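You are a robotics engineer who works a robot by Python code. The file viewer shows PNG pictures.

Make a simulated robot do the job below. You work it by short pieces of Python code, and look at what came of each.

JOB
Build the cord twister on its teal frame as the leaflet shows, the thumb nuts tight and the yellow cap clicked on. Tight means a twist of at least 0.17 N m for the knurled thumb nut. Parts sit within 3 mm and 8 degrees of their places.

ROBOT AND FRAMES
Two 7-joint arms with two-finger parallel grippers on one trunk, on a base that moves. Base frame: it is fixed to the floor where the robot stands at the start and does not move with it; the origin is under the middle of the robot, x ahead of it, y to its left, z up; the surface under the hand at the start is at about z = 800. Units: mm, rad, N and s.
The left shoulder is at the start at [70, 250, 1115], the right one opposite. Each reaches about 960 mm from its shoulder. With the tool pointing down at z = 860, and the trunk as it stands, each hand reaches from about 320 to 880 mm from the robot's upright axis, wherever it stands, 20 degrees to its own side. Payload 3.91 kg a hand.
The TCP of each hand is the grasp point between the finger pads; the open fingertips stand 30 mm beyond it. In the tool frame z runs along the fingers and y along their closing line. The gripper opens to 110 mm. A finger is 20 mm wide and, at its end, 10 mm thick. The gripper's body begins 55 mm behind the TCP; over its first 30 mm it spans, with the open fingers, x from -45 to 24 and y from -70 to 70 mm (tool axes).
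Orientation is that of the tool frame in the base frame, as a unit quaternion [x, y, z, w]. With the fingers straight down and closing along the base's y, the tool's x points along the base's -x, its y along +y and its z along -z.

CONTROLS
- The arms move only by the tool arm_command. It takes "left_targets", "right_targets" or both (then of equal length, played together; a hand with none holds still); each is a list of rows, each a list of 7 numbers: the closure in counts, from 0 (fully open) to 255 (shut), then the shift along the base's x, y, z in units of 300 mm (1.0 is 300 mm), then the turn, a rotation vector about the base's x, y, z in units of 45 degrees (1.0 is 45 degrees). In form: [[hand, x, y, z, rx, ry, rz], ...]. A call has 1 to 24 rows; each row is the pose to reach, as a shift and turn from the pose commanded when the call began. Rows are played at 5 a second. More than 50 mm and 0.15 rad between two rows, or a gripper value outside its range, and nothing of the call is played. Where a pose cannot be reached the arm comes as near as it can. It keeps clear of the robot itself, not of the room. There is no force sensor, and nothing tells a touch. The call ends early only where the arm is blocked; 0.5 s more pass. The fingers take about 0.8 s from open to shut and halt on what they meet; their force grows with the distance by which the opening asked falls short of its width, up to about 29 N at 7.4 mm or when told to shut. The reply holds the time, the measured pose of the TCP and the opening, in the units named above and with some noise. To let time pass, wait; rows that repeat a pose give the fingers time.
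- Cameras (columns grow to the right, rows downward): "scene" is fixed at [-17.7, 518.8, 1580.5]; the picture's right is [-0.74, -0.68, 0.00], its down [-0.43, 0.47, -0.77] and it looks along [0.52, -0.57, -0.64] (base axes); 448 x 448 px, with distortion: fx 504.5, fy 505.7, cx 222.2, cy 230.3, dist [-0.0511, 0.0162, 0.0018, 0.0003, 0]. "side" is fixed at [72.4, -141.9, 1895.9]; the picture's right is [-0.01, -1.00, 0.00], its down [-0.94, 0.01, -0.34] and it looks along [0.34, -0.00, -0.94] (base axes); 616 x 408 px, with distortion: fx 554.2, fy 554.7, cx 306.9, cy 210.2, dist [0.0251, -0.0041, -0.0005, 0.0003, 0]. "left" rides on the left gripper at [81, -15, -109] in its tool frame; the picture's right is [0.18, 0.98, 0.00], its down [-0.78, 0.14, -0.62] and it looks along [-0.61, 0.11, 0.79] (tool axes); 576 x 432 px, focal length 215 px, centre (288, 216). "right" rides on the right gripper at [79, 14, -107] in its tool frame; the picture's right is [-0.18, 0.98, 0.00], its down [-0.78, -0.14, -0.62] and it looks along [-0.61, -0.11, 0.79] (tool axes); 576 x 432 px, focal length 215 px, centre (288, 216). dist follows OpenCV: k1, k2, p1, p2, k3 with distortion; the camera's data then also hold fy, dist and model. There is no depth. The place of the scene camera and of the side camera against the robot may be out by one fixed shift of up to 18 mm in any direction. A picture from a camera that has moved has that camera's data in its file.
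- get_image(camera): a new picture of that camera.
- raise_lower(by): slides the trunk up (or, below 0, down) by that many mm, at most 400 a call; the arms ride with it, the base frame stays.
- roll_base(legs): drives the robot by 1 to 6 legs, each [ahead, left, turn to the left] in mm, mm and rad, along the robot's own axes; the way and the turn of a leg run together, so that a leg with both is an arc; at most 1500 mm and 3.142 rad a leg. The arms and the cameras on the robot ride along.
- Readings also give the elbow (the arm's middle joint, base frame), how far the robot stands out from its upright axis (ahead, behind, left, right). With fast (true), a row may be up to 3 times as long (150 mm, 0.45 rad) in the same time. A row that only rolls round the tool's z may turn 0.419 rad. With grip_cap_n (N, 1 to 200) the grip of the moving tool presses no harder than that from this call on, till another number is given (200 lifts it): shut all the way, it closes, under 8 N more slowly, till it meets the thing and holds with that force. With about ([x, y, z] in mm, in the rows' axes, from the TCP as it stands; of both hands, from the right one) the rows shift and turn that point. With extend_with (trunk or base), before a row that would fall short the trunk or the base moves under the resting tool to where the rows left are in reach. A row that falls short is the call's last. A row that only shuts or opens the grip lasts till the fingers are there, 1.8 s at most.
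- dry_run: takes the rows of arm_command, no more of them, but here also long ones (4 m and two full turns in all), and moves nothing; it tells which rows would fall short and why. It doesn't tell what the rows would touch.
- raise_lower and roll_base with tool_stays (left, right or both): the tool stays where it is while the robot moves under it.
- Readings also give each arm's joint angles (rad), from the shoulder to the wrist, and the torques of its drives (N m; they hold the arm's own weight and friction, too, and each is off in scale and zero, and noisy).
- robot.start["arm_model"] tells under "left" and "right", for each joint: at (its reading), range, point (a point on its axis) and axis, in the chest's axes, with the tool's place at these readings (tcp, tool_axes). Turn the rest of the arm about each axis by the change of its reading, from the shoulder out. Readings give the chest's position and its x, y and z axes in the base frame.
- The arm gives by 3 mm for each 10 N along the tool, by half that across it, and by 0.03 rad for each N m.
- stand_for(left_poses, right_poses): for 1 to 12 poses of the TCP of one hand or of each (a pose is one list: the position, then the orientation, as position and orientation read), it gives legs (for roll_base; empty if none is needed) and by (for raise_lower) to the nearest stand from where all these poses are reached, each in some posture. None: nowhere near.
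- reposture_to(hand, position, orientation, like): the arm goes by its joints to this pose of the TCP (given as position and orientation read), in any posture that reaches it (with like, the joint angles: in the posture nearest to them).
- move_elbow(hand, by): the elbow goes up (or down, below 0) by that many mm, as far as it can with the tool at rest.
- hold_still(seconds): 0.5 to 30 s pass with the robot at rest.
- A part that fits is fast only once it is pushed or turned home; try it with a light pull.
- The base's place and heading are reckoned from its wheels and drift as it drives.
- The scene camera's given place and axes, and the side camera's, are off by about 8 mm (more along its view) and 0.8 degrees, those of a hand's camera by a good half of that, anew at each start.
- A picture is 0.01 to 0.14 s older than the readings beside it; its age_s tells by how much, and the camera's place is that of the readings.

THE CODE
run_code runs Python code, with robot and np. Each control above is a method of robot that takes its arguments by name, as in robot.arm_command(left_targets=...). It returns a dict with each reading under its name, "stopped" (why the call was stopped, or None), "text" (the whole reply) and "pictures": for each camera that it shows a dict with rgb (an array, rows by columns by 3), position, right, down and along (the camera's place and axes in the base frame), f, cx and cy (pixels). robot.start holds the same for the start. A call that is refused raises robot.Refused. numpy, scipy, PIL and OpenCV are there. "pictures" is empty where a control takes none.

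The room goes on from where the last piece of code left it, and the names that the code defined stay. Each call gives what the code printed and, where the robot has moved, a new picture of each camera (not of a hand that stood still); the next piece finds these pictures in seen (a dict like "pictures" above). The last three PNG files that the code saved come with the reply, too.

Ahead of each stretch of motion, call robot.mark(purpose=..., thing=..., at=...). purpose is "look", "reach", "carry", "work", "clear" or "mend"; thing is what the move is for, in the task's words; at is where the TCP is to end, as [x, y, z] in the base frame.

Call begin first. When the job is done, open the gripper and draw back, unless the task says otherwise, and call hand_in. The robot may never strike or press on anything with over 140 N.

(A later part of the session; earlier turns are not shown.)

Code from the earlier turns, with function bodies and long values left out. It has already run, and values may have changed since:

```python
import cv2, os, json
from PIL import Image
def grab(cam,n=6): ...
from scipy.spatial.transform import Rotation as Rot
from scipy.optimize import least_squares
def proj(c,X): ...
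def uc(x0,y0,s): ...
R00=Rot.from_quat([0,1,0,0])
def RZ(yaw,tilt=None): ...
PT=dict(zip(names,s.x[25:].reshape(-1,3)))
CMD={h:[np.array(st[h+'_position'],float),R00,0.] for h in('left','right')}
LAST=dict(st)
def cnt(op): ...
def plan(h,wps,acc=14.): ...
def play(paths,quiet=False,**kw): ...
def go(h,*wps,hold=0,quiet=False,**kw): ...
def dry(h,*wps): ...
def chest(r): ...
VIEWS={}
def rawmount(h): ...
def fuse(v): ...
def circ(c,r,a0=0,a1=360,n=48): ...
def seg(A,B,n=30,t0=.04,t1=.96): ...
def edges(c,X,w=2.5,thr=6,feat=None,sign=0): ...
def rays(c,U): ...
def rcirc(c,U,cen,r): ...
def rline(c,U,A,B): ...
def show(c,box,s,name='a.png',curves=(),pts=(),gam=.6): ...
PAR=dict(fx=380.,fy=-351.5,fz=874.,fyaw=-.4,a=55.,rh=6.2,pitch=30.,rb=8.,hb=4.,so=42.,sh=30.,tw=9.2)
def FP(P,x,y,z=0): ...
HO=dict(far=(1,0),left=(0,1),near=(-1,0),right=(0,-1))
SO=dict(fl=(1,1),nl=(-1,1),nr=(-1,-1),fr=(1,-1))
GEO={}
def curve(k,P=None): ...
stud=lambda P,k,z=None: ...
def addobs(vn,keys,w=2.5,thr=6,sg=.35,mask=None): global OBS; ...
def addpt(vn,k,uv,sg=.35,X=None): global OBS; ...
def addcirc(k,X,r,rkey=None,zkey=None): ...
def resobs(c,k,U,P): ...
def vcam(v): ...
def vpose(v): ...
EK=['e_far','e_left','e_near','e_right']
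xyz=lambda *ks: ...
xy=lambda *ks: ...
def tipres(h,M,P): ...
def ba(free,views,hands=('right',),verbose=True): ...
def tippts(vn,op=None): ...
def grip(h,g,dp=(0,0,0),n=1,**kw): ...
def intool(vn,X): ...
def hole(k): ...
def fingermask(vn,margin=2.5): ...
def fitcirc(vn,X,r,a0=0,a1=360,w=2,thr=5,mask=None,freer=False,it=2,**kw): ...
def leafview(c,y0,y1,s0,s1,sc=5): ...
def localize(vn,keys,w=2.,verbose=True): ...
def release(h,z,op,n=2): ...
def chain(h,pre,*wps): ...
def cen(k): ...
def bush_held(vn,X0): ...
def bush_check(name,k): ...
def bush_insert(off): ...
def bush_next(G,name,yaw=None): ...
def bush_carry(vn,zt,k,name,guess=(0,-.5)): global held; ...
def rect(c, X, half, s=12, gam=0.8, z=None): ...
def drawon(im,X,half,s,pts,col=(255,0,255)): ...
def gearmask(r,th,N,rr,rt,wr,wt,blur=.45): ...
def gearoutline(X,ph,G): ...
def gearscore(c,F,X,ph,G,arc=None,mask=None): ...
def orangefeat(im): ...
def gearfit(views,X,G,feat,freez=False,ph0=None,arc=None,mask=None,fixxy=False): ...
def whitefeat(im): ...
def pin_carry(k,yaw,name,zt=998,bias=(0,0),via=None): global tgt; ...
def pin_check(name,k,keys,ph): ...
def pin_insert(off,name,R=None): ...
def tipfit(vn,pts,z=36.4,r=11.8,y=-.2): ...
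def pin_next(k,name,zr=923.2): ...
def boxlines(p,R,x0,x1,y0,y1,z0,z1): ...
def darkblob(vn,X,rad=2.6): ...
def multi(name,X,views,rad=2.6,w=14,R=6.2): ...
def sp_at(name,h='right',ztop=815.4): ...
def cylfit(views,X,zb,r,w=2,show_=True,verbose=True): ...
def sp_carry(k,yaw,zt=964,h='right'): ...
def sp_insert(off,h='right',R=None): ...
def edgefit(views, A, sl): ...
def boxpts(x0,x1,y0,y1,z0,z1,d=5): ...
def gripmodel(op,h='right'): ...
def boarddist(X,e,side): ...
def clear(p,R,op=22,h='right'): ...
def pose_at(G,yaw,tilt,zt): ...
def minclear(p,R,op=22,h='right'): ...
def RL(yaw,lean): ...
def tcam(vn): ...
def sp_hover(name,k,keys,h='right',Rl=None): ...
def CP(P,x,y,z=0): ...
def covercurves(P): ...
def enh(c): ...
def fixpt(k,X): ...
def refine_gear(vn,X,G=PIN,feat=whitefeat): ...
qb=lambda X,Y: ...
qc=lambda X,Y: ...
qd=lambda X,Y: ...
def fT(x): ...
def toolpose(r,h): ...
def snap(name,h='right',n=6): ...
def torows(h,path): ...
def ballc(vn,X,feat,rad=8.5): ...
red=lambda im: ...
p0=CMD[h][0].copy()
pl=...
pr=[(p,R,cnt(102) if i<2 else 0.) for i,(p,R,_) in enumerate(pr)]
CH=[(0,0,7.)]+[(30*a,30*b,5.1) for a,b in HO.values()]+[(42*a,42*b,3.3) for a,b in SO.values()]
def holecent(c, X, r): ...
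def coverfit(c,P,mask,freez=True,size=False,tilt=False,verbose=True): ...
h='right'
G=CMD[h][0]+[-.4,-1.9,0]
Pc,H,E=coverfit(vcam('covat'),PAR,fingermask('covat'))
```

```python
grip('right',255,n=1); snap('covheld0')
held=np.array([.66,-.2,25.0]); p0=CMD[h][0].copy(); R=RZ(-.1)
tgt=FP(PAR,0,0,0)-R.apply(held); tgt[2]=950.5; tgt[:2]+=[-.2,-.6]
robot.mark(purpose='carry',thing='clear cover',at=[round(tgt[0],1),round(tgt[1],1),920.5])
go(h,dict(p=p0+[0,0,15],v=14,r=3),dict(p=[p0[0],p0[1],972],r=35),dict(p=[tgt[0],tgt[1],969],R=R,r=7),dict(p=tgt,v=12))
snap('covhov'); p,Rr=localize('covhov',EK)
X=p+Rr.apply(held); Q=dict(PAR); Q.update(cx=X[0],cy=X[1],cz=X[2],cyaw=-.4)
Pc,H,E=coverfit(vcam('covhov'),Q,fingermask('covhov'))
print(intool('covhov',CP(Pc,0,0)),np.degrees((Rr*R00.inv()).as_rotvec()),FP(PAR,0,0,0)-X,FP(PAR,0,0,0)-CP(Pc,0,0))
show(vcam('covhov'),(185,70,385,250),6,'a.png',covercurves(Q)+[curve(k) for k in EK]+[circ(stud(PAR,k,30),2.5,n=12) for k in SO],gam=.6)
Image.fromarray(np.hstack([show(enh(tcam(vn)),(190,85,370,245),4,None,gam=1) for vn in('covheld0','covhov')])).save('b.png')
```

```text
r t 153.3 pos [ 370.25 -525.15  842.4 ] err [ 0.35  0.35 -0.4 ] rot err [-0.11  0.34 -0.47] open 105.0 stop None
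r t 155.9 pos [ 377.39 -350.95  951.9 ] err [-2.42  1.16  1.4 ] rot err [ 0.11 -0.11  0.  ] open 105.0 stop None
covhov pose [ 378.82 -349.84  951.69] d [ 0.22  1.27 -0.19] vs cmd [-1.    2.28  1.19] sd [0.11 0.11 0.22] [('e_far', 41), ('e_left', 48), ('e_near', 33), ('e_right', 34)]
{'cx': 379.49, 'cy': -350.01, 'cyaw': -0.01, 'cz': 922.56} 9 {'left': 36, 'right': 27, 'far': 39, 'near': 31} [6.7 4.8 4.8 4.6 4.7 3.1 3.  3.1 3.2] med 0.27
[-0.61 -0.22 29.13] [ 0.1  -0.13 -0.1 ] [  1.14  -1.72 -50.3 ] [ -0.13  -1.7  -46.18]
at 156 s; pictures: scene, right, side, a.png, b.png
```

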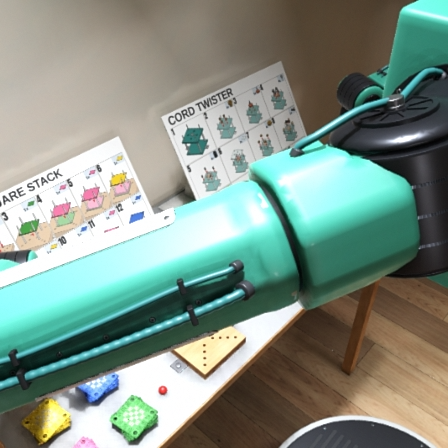

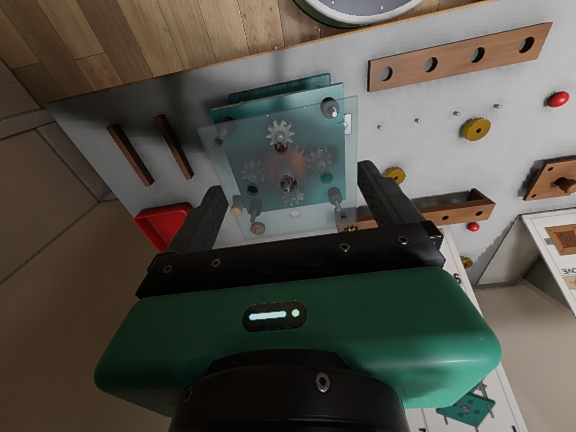

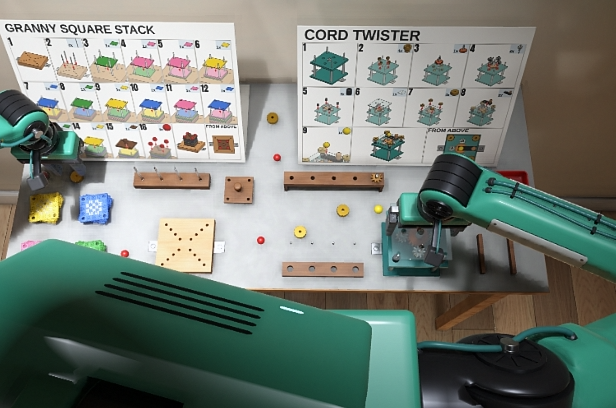

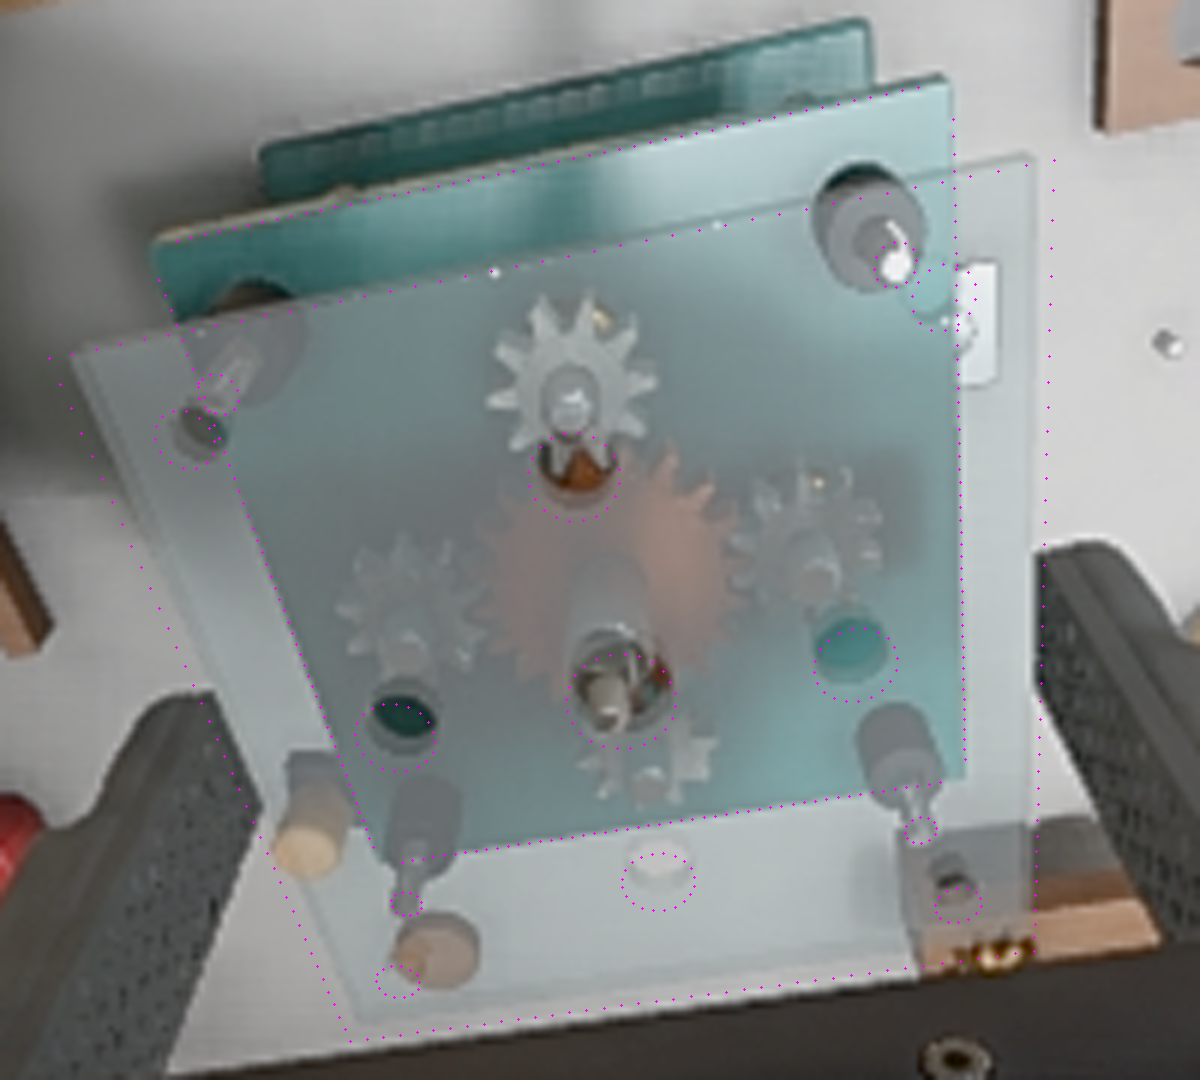

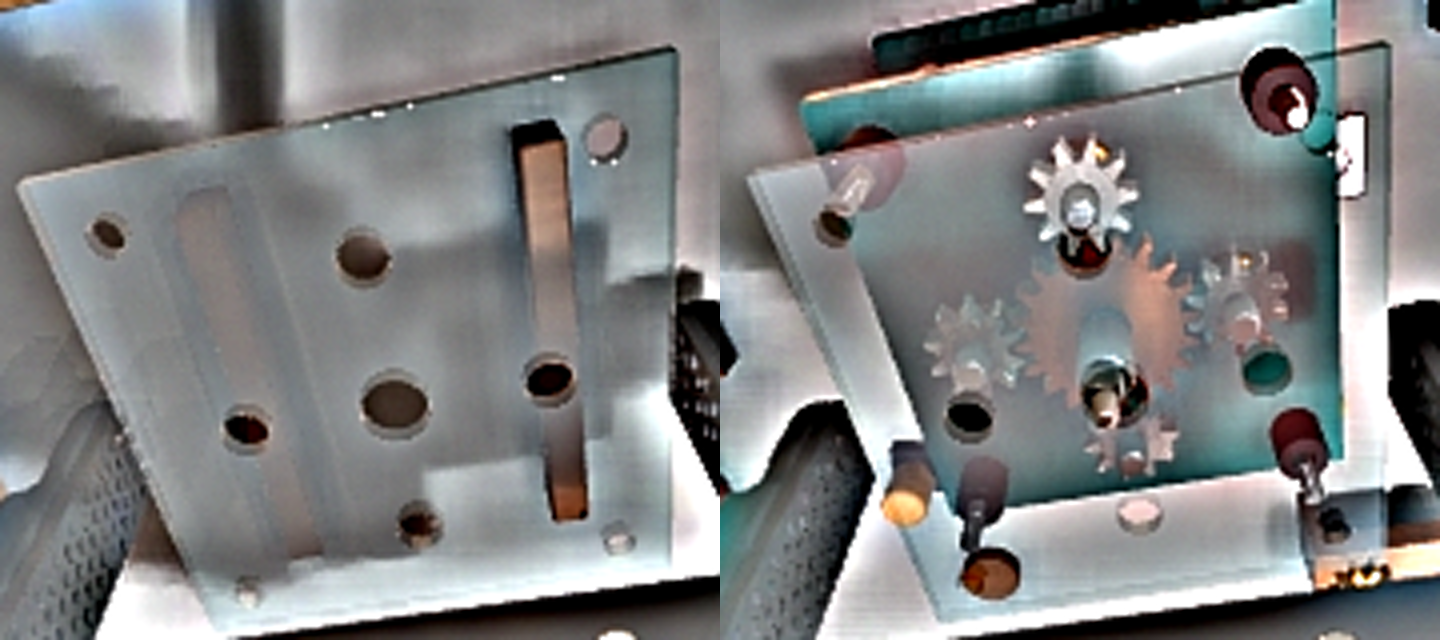

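```python
v2=snap('covhov2'); v2['d']=VIEWS['covhov']['d']
print('diff',np.abs(VIEWS['covhov2']['rgb'].astype(int)-VIEWS['covhov']['rgb'])[90:240,195:365].mean())
q=uc(185,70,6)
def cover6(c,P0,mask,pts,verbose=True):
    x=np.array([P0['cx'],P0['cy'],P0['cz'],0,0,P0['cyaw']])
    T=lambda x,V:x[:3]+Rot.from_rotvec(np.radians(x[3:])).apply(V)
    ED={'left':([53,53,0],[-53,53,0]),'right':([53,-53,0],[-53,-53,0]),'far':([53,53,0],[53,-53,0]),'near':([-53,53,-3],[-53,-53,-3])}
    for w in(1.8,1.1):
        E={k:(lambda U:U[mask(U)] if len(U) else U)(edges(c,seg(*T(x,ab),60),w,thr=2.5)) for k,ab in ED.items()}
        f=lambda x:np.concatenate([rline(c,U,*T(x,ED[k]))/(.3*np.sqrt(len(U)/6)) for k,U in E.items() if len(U)>4]+[(proj(c,T(x,[a,b,-1.5]))[0]-u)/.3 for a,b,u in pts])
        s=least_squares(f,x,loss='soft_l1'); x=s.x
    if verbose: print(x,'sd',np.sqrt(np.diag(np.linalg.inv(s.jac.T@s.jac))),'med',np.median(np.abs(s.fun)))
    return x,E,T
c=vcam('covhov')
pts=[(a,b,u) for a,b,u,e,r in H if e<.35]; print([(a,b,np.round(u,1)) for a,b,u in pts])
x6,E,T=cover6(c,Pc,fingermask('covhov'),pts)
cs=[T(x6,circ([a,b,z],r,n=18)) for a,b,r in CH for z in(0,-3)]+[T(x6,seg([53*a,53*b,0],[-53*b,53*a,0],40,0,1)) for a,b in SO.values()]
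show(enh(c),(185,70,385,250),7,'a.png',cs,list(E.values()),gam=1)
print(FP(PAR,0,0,0)-x6[:3])
```

```text
diff 0.3730849673202614
[(0, 0, array([288.3, 184.5])), (30, 0, array([294.5, 214.2])), (0, 30, array([326.4, 178.2])), (-30, 0, array([280.1, 148. ])), (0, -30, array([251.5, 190.6])), (42, 42, array([343.6, 217.9])), (-42, 42, array([339.9, 116.6])), (-42, -42, array([217.7, 142.1])), (42, -42, array([252.3, 230.4]))]
[ 378.87 -350.01  922.68    0.43   -0.12    0.13] sd [0.1  0.09 0.18 0.3  0.19 0.09] med 0.33880463522222
[  0.49  -1.7  -46.3 ]
at 156 s; pictures: a.png
```

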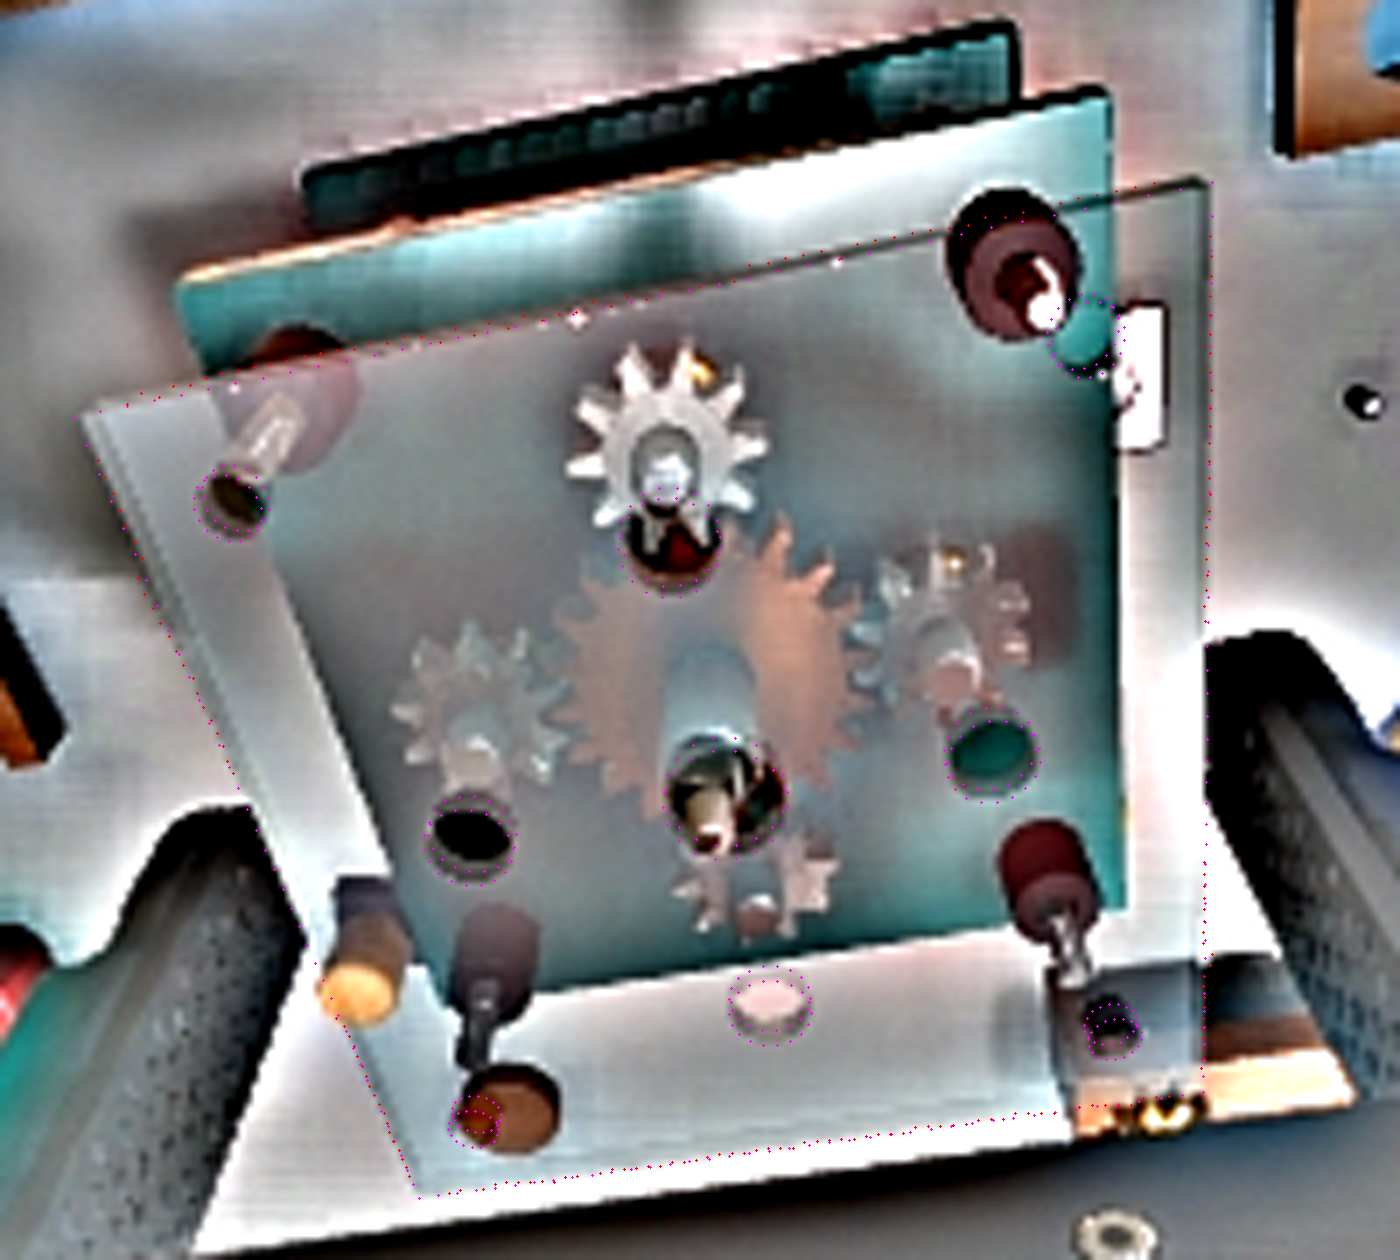

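```python
c0=CMD[h][0]+[.45,-1.7,0]; R=RZ(-.55)
r=go(h,dict(p=c0+[0,0,-.5],R=R,v=3,r=.5),dict(p=c0+[0,0,-18],v=4))
snap('covmid'); p,Rr=localize('covmid',EK); print(r['right_joint torques'])
Q=dict(Pc); dp=p-vpose('covhov')[0]; Q.update(cx=x6[0]+dp[0],cy=x6[1]+dp[1],cz=x6[2]+dp[2],cyaw=-.35); print('expected',Q['cx'],Q['cy'],Q['cz'])
c=vcam('covmid'); x6b,E,T=cover6(c,Q,fingermask('covmid'),[]); print(FP(PAR,0,0,0)-x6b[:3])
cs=[T(x6b,circ([a,b,z],r_,n=18)) for a,b,r_ in CH for z in(0,)]+[T(x6b,seg([53*a,53*b,0],[-53*b,53*a,0],40,0,1)) for a,b in SO.values()]
show(c,(185,70,385,250),7,'a.png',cs,gam=.6)
```

```text
r t 157.3 pos [ 379.9  -353.65  932.9 ] err [-0.37  0.17  0.4 ] rot err [0.12 0.11 0.11] open 105.0 stop None
covmid pose [ 379.86 -352.06  933.18] d [-0.33  1.71  0.04] vs cmd [-0.41  1.75  0.68] sd [0.1  0.1  0.19] [('e_far', 41), ('e_left', 50), ('e_near', 31), ('e_right', 37)]
[14.45, 8.55, 4.79, 4.75, -0.2, 0.01, 0.31]
expected 379.9094137697371 -352.23807279384994 904.1777503377859
[ 379.91 -352.11  903.51    0.07   -0.28   -0.28] sd [0.11 0.13 0.2  0.38 0.2  0.11] med 0.22999606650796367
[ -0.55   0.4  -27.13]
at 157 s; pictures: scene, right, side, a.png
```

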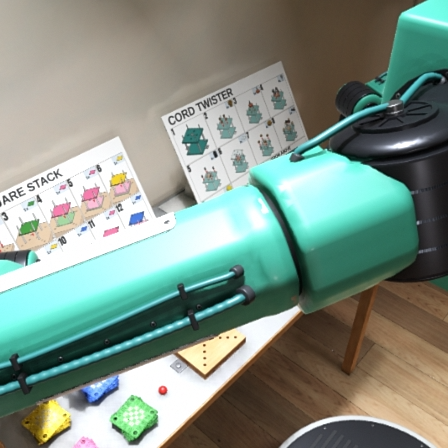

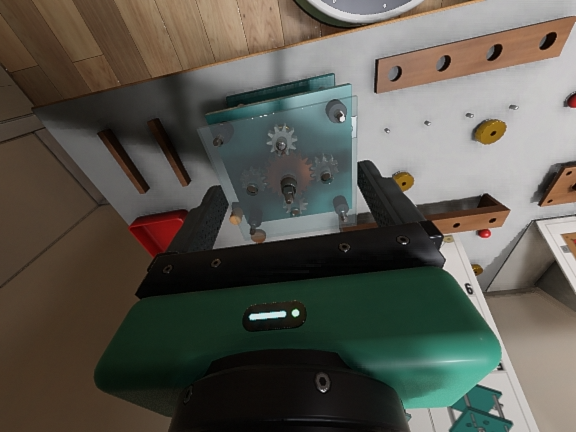

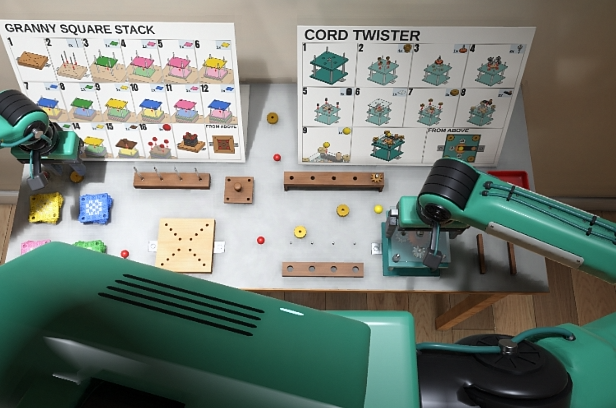

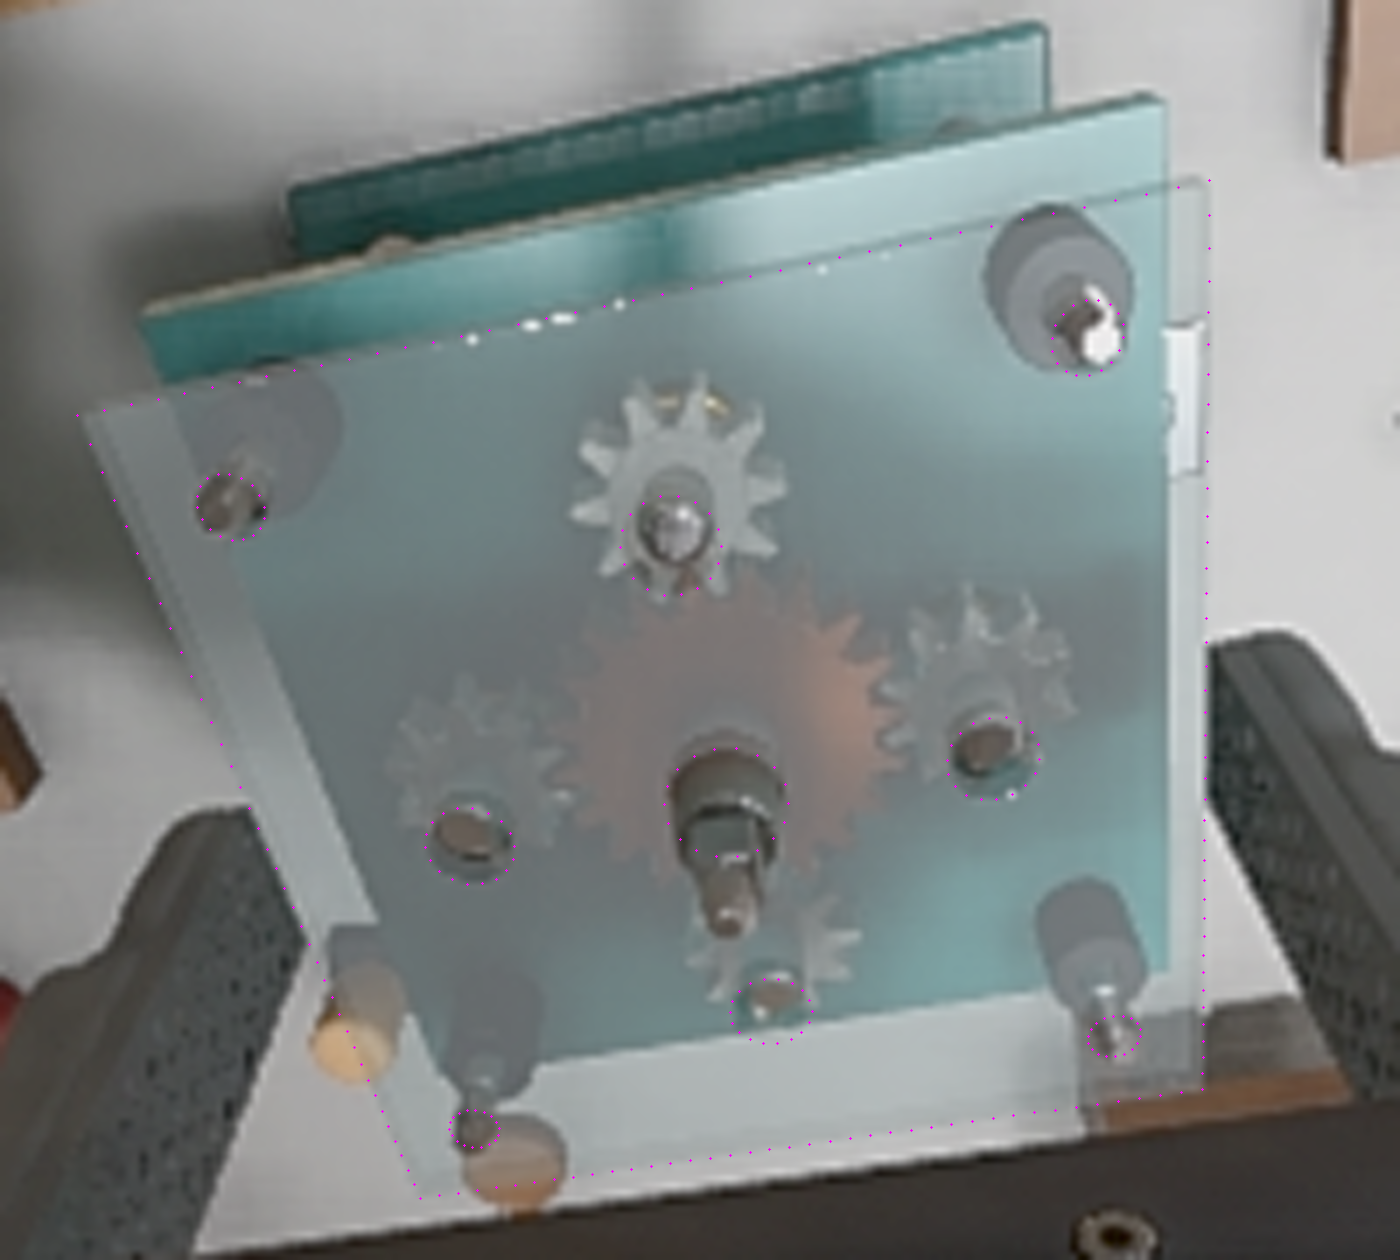

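```python
c0=CMD[h][0]+[-.25,.55,0]
r=go(h,dict(p=c0+[0,0,-1],v=3,r=.5),dict(p=c0+[0,0,-9.5],v=3))
snap('covin'); p,Rr=localize('covin',EK); print(r['right_joint torques'])
Q.update(cx=379.6,cy=-351.6,cz=895.5)
c=vcam('covin'); x6b,E,T=cover6(c,Q,fingermask('covin'),[]); print(x6b[:3]-FP(PAR,0,0,0),intool('covin',x6b[:3]))
cs=[T(x6b,circ([a,b,z],r_,n=18)) for a,b,r_ in CH for z in(0,)]+[T(x6b,seg([53*a,53*b,0],[-53*b,53*a,0],40,0,1)) for a,b in SO.values()]
show(c,(185,70,385,250),7,'a.png',cs,gam=.6)
```

```text
r t 158.3 pos [ 379.39 -351.55  925.9 ] err [-0.62  1.72  2.9 ] rot err [0.12 0.11 0.11] open 105.0 stop None
covin pose [ 379.85 -351.24  926.45] d [0.15 0.7  0.25] vs cmd [-0.17  2.03  3.45] sd [0.1  0.09 0.18] [('e_far', 42), ('e_left', 49), ('e_near', 50), ('e_right', 40)]
[11.9, 8.22, 3.21, 1.86, -0.28, 0.23, 0.34]
[ 379.63 -351.48  896.99    0.36   -0.27   -0.27] sd [0.1  0.13 0.2  0.37 0.19 0.11] med 0.17713972945941495
[ 0.28  0.23 20.6 ] [ 0.22 -0.29 29.46]
at 158 s; pictures: scene, right, side, a.png
```

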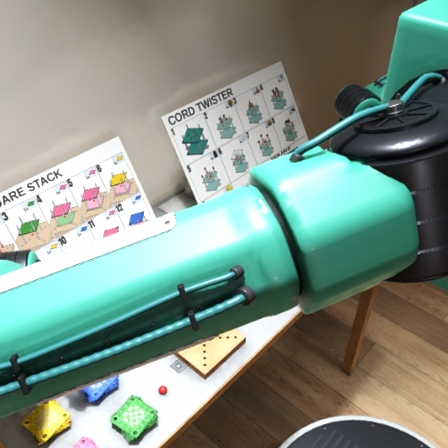

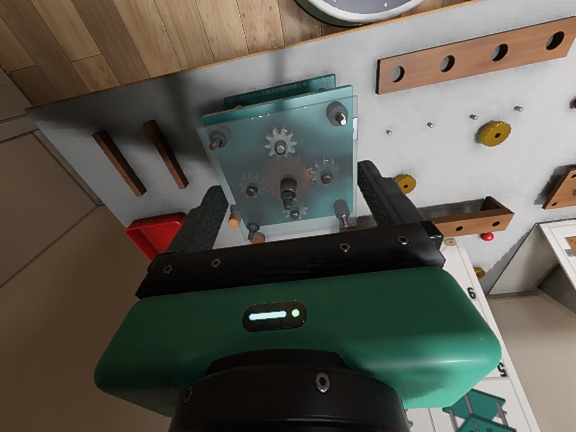

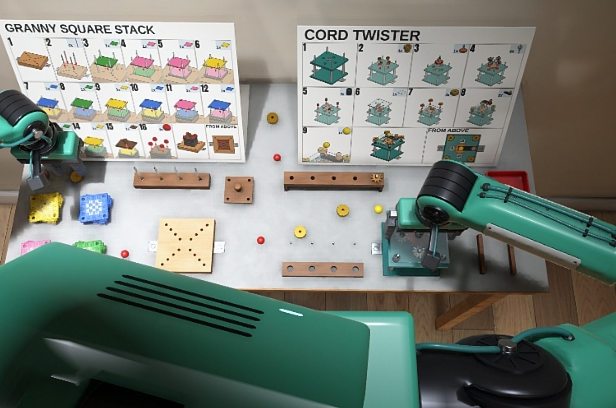

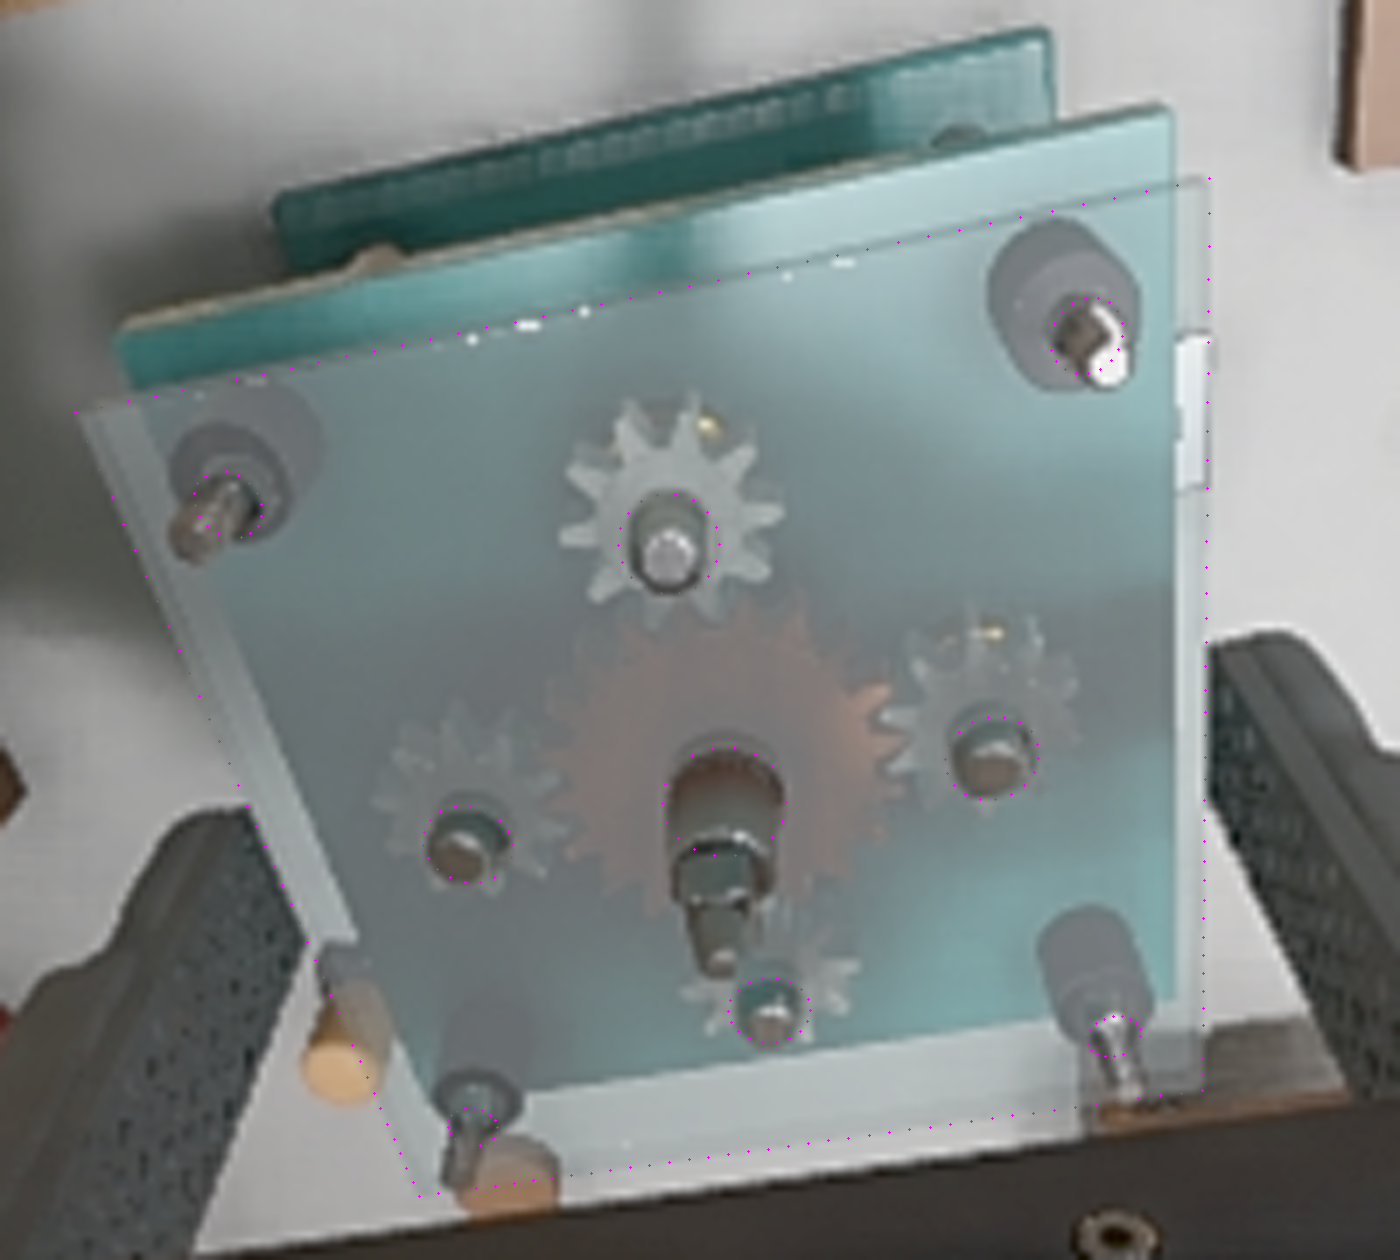

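```python
import inspect
import os
cs=grab('scene',6); cd=grab('side',6); cl=grab('left',4)
Image.fromarray(cv2.resize(cs['rgb'],None,fx=2.2,fy=2.2,interpolation=cv2.INTER_CUBIC)).save('a.png')
Image.fromarray(cv2.resize(cd['rgb'],None,fx=2.2,fy=2.2,interpolation=cv2.INTER_CUBIC)).save('b.png')
im=np.hstack([VIEWS['covin']['rgb'],cl['rgb']])
Image.fromarray(cv2.resize((255*(im/255.)**.7).astype(np.uint8),None,fx=1.6,fy=1.6,interpolation=cv2.INTER_CUBIC)).save('c.png')
print(sorted(os.listdir('pics'))[:20],len(os.listdir('pics')))
print(PT)
```

```text
['000_left.json', '000_left.png', '000_right.json', '000_right.png', '000_scene.json', '000_scene.png', '000_side.json', '000_side.png', '001_left.json', '001_left.png', '001_right.json', '001_right.png', '001_scene.json', '001_scene.png', '001_side.json', '001_side.png', '002_side.json', '002_side.png', '003_side.json', '003_side.png'] 1386
{'hole_far': array([ 410.  , -351.65,  873.82]), 'hole_left': array([ 380.38, -321.77,  873.88]), 'hole_right': array([ 379.89, -381.34,  873.93]), 'hole_near': array([ 350.04, -351.13,  873.82]), 'plate_fl': array([ 435.33, -296.95,  872.56]), 'plate_fr': array([ 433.01, -407.44,  875.66]), 'plate_nl': array([ 326.59, -296.2 ,  873.45]), 'stud_fl': array([ 422.49, -310.21,  904.72]), 'stud_fr': array([ 421.67, -393.45,  904.03]), 'stud_nr': array([ 337.63, -392.64,  903.12]), 'stud_nl': array([ 338.18, -309.43,  904.85]), 'cap': array([ 463.29, -290.79,  803.7 ]), 'nutA': array([ 459.29, -217.78,  809.69]), 'nutB': array([ 412.57, -130.54,  809.93]), 'spA': array([ 500.48, -338.98,  810.41]), 'spB': array([ 377.21, -209.78,  811.67]), 'red1': array([395.62, -51.19, 804.14]), 'red2': array([579.47, -79.99, 803.51]), 'spC': array([628.43, -85.63, 814.4 ]), 'nutC': array([670.88, -67.8 ,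 812.52]), 'bush0': array([352.47, -57.09, 811.34]), 'bush1': array([ 336.77, -154.42,  813.54]), 'bush2': array([ 336.34, -197.2 ,  812.74]), 'bhole': array([ 336.81, -111.6 ,  807.07]), 'pin1': array([ 518.72, -112.79,  844.09]), 'pin2': array([ 518.38, -155.77,  844.11]), 'pin3': array([ 518.18, -198.45,  843.7 ]), 'pin4': array([ 517.93, -241.52,  843.8 ]), 'sun': array([ 519.05, -427.25,  809.72]), 'suntop': array([ 519.43, -427.09,  847.68]), 'leaf_bl': array([ 564.07, -125.37,  802.59]), 'leaf_br': array([ 562.71, -543.47,  800.48]), 'leaf_tl': array([ 713.44, -126.89, 1062.26]), 'gleaf_br': array([569.32, -11.6 , 802.66]), 'lid_knob': array([502.65,  -3.03, 832.19]), 'crankknob': array([ 461.85, -439.5 ,  823.37]), 'crankhole': array([ 471.67, -398.48,  801.77]), 'cov_fl': array([ 423.53, -470.53,  814.03]), 'cov_fr': array([ 423.27, -577.46,  811.84]), 'cov_nl': array([ 317.96, -470.06,  812.09]), 'cov_c': array([ 370.91, -523.45,  812.9 ])}
at 158 s; pictures: a.png, b.png, c.png
```

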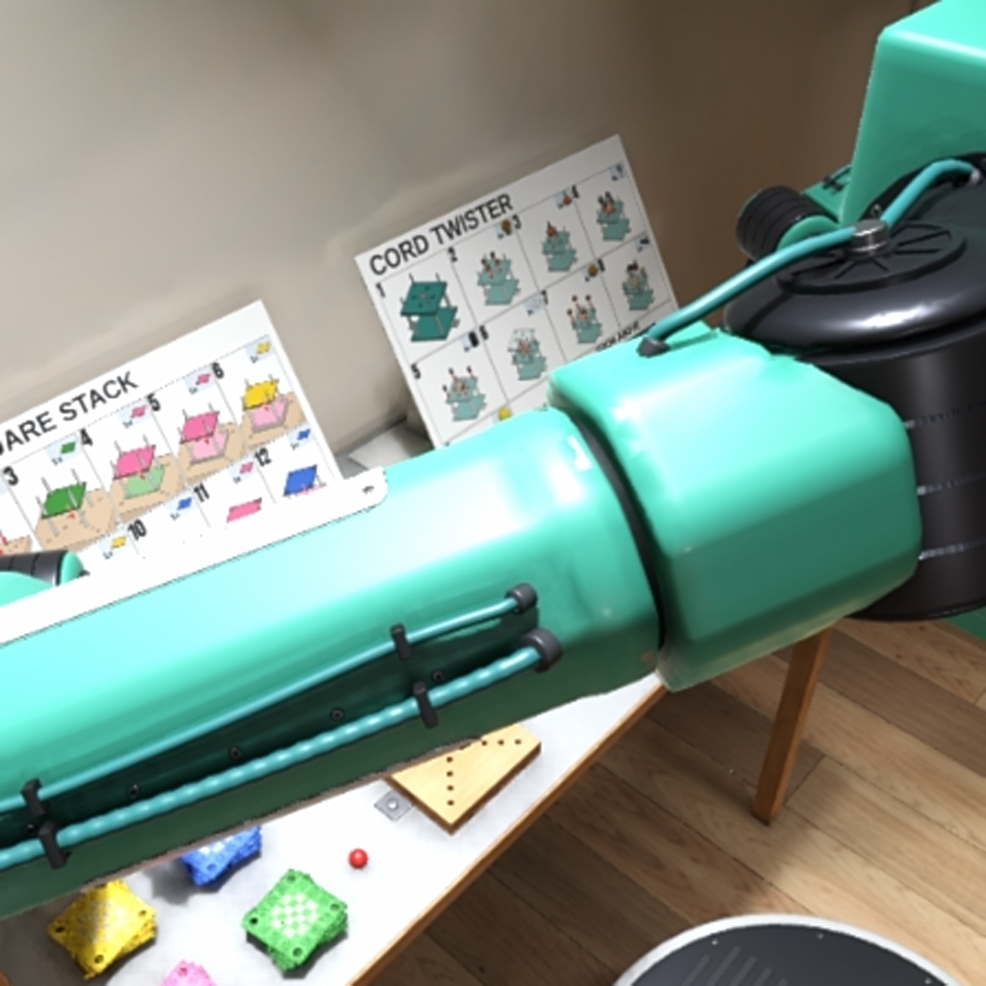

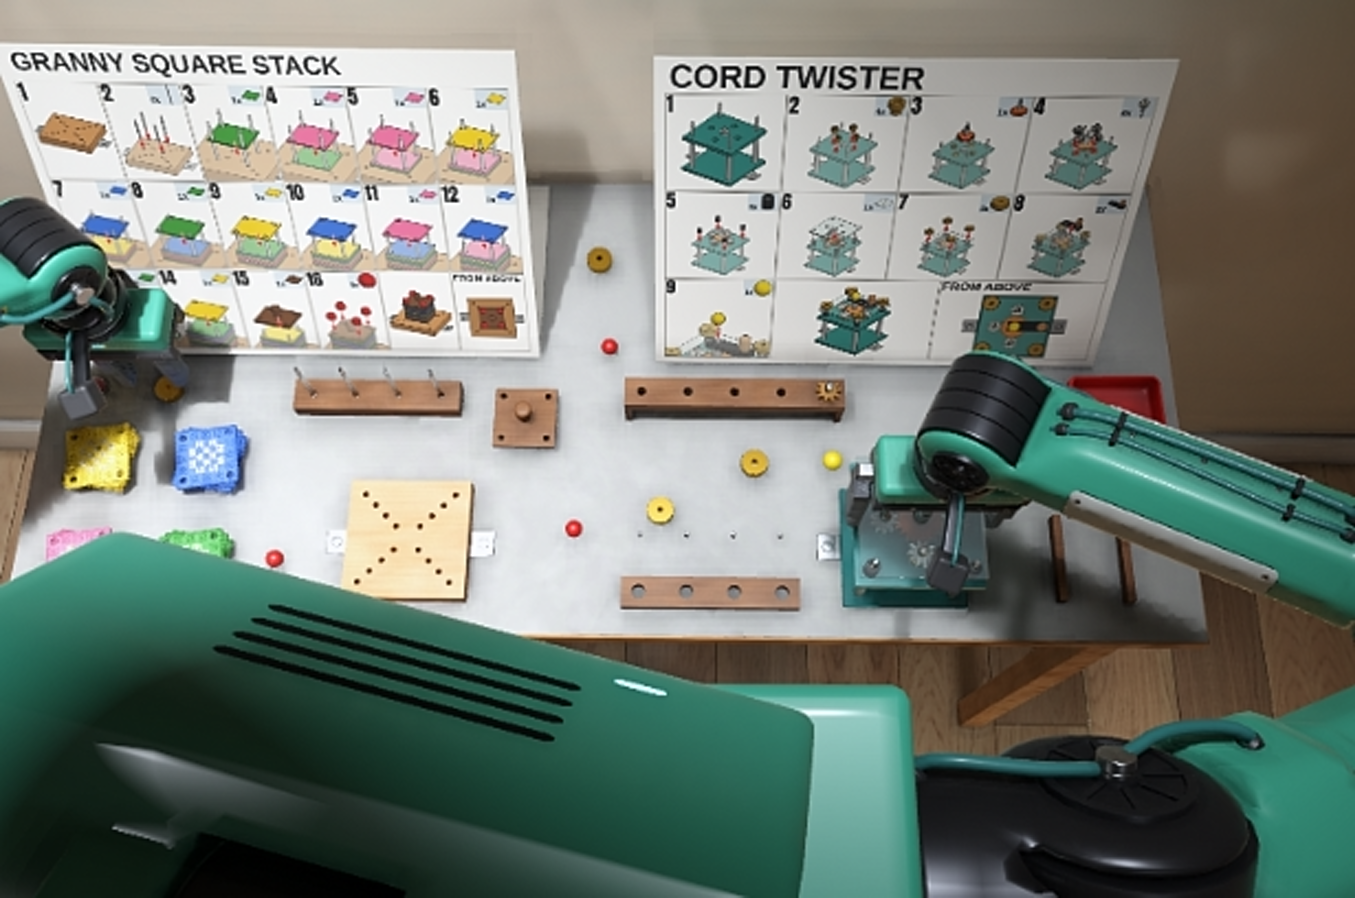

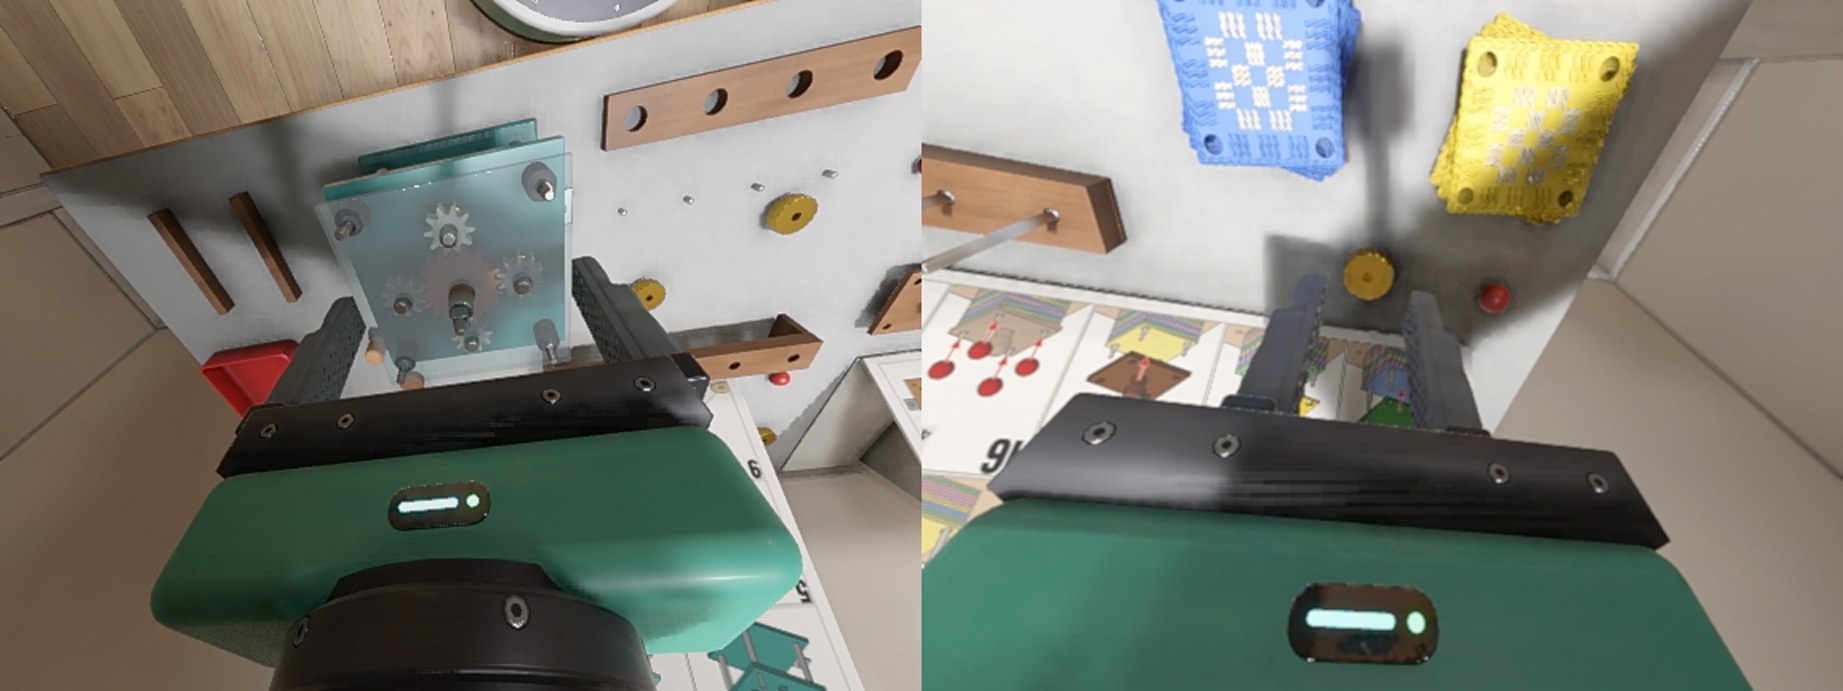

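```python
NUT={'A':np.array([457.4,-218.,812.8]),'B':np.array([411.6,-130.2,812.8]),'C':np.array([670.6,-67.8,812.8]),'D':np.array([530.5,334.6,812.8])}
print(robot.start['arm_model']['right'])
wA=[dict(p=[380,-353.3,975],v=30,r=22),dict(p=[450,-232,965],R=RZ(62),g=cnt(40),r=40),dict(p=[457.4,-220,866],R=RZ(95),g=cnt(36))]
keep=CMD['right']
r=dry('right',*wA)
print(PAR, EK)
```

```text
{'at': [0.01449, 1.99317, 0.207, 1.87152, 2.03802, -1.63956, 0.35919], 'range': [[-1.15192, 2.96706], [-0.40143, 2.56563], [-2.56563, 2.56563], [0.03491, 2.51327], [-2.86234, 2.86234], [-2.00713, 2.00713], [-3.00197, 3.00197]], 'point': [[66.3, -172.6, 0.8], [66.3, -248.2, 1.0], [65.4, -357.6, 50.3], [82.8, -611.1, 169.6], [199.0, -586.5, 187.4], [433.9, -498.2, 205.9], [434.2, -498.4, 150.9]], 'axis': [[0.0, -1.0, 0.0016], [-0.9998, 0.0, -0.0178], [-0.0073, -0.9115, 0.4113], [-0.2215, 0.4025, 0.8882], [0.9335, 0.3509, 0.0738], [0.3515, -0.9362, 0.0048], [0.0064, -0.0027, -1.0]], 'slides': [False, False, False, False, False, False, False], 'tcp': [435.1, -498.7, 15.9], 'tool_axes': [[-1.0, -0.0001, -0.0064], [0.0, 1.0, -0.0027], [0.0064, -0.0027, -1.0]]}
16 rows; every row is in reach
{'fx': np.float64(379.3590135190727), 'fy': np.float64(-351.713854249616), 'fz': np.float64(876.3865389519364), 'fyaw': np.float64(-0.3784056512934557), 'a': np.float64(55.00232502200703), 'rh': np.float64(6.033862304701178), 'pitch': np.float64(30.00342836284259), 'rb': 8.0, 'hb': 4.0, 'so': 42.0, 'sh': 30.0, 'tw': np.float64(9.16345426853228), 'b1_x': np.float64(335.5072437118424), 'b1_y': np.float64(-153.56100939802872), 'zfl': np.float64(814.2472948083113), 'rfl': np.float64(8.374277504701896), 'b2_x': np.float64(335.3085697750097), 'b2_y': np.float64(-196.88110225175535), 'b3_x': np.float64(334.90983998838703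), 'b3_y': np.float64(-240.2365552637686), 'spB_x': np.float64(376.14165294217446), 'spB_y': np.float64(-210.63979952638627), 'spB_z': np.float64(813.8935876216036), 'cap_x': np.float64(462.72333890757966), 'cap_y': np.float64(-290.6428078143414), 'cap_z': np.float64(805.2658099263841), 'nutA_x': np.float64(458.0063742411332), 'nutA_y': np.float64(-217.94290904407652), 'nutA_z': np.float64(812.4654191599016), 'nutB_x': np.float64(411.8981183946943), 'nutB_y': np.float64(-129.80358977627895), 'nutB_z': np.float64(811.2398843046418), 'tg': np.float64(0.779412239829144), 'rackc_x': np.float64(348.0000917939522), 'rackc_y': np.float64(-256.0125900446395), 'rackc_z': np.float64(809.455137314771), 'b0_x': 351.5, 'b0_y': -55.5, 'b0_z': 810.7, 'hf': np.float64(6.175873362575566), 'cx': np.float64(369.43575473853645), 'cy': np.float64(-523.7070568037284), 'cz': np.float64(817.3727101686076), 'cyaw': np.float64(-0.42612236910533186), 'ca': 53.0, 'cb': 53.0, 'redD_x': np.float64(533.847273371604), 'redD_y': np.float64(405.74243618952283), 'redD_z': np.float64(806.2930209471385), 'nD_x': np.float64(530.535301595322), 'nD_y': np.float64(334.6437042277105), 'nD_z': np.float64(812.8838262753336), 'red2_x': np.float64(578.2758902174808), 'red2_y': np.float64(-79.94033827519317), 'red2_z': np.float64(806.1869638427618)} ['e_far', 'e_left', 'e_near', 'e_right']
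at 158 s; pictures: scene, side
```

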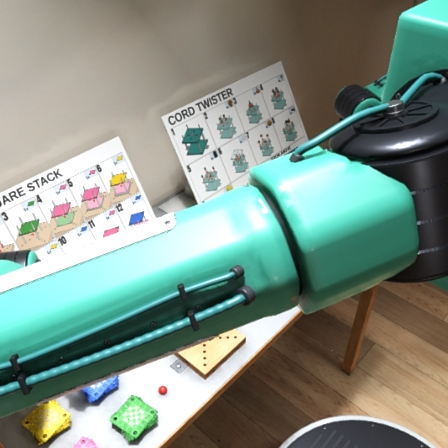

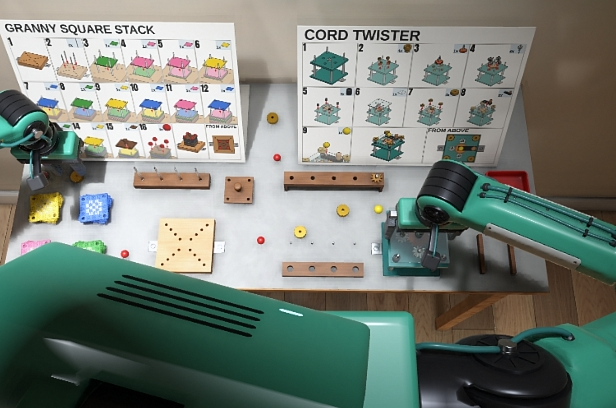

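```python
robot.mark(purpose='clear',thing='clear cover',at=[380,-353,960])
pre=release('right',926.0,110,n=2)
r=play({'right':pre})
assert r['right_opening']>108
robot.mark(purpose='reach',thing='thumb nut',at=[457.4,-218,834])
r=go('right',*wA)
v=snap('nApre')
c=vcam('nApre')
print(r['right_joint angles'],r['right_elbow'])
a=show(c,(0,0,576,432),2,'a.png',[circ(NUT['A'],12.5),curve('e_left'),curve('e_far')])
u=proj(c,NUT['A'])[0]
show(c,(u[0]-40,u[1]-35,u[0]+40,u[1]+35),12,'b.png',[circ(NUT['A'],12.5)])
```

```text
r t 159.1 pos [ 379.8  -352.05  926.2 ] err [-0.22  1.22  0.2 ] rot err [0.12 0.11 0.11] open 110.1 stop None
r t 162.7 pos [ 457.35 -218.53  868.  ] err [-0.05  1.47  2.  ] rot err [ 0.25 -0.07 -0.2 ] open 36.9 stop None
[0.871, 0.675, -1.499, 1.871, 0.935, -1.382, -0.417] [317.0, -558.3, 1138.3]
at 163 s; pictures: scene, right, side, a.png, b.png
```

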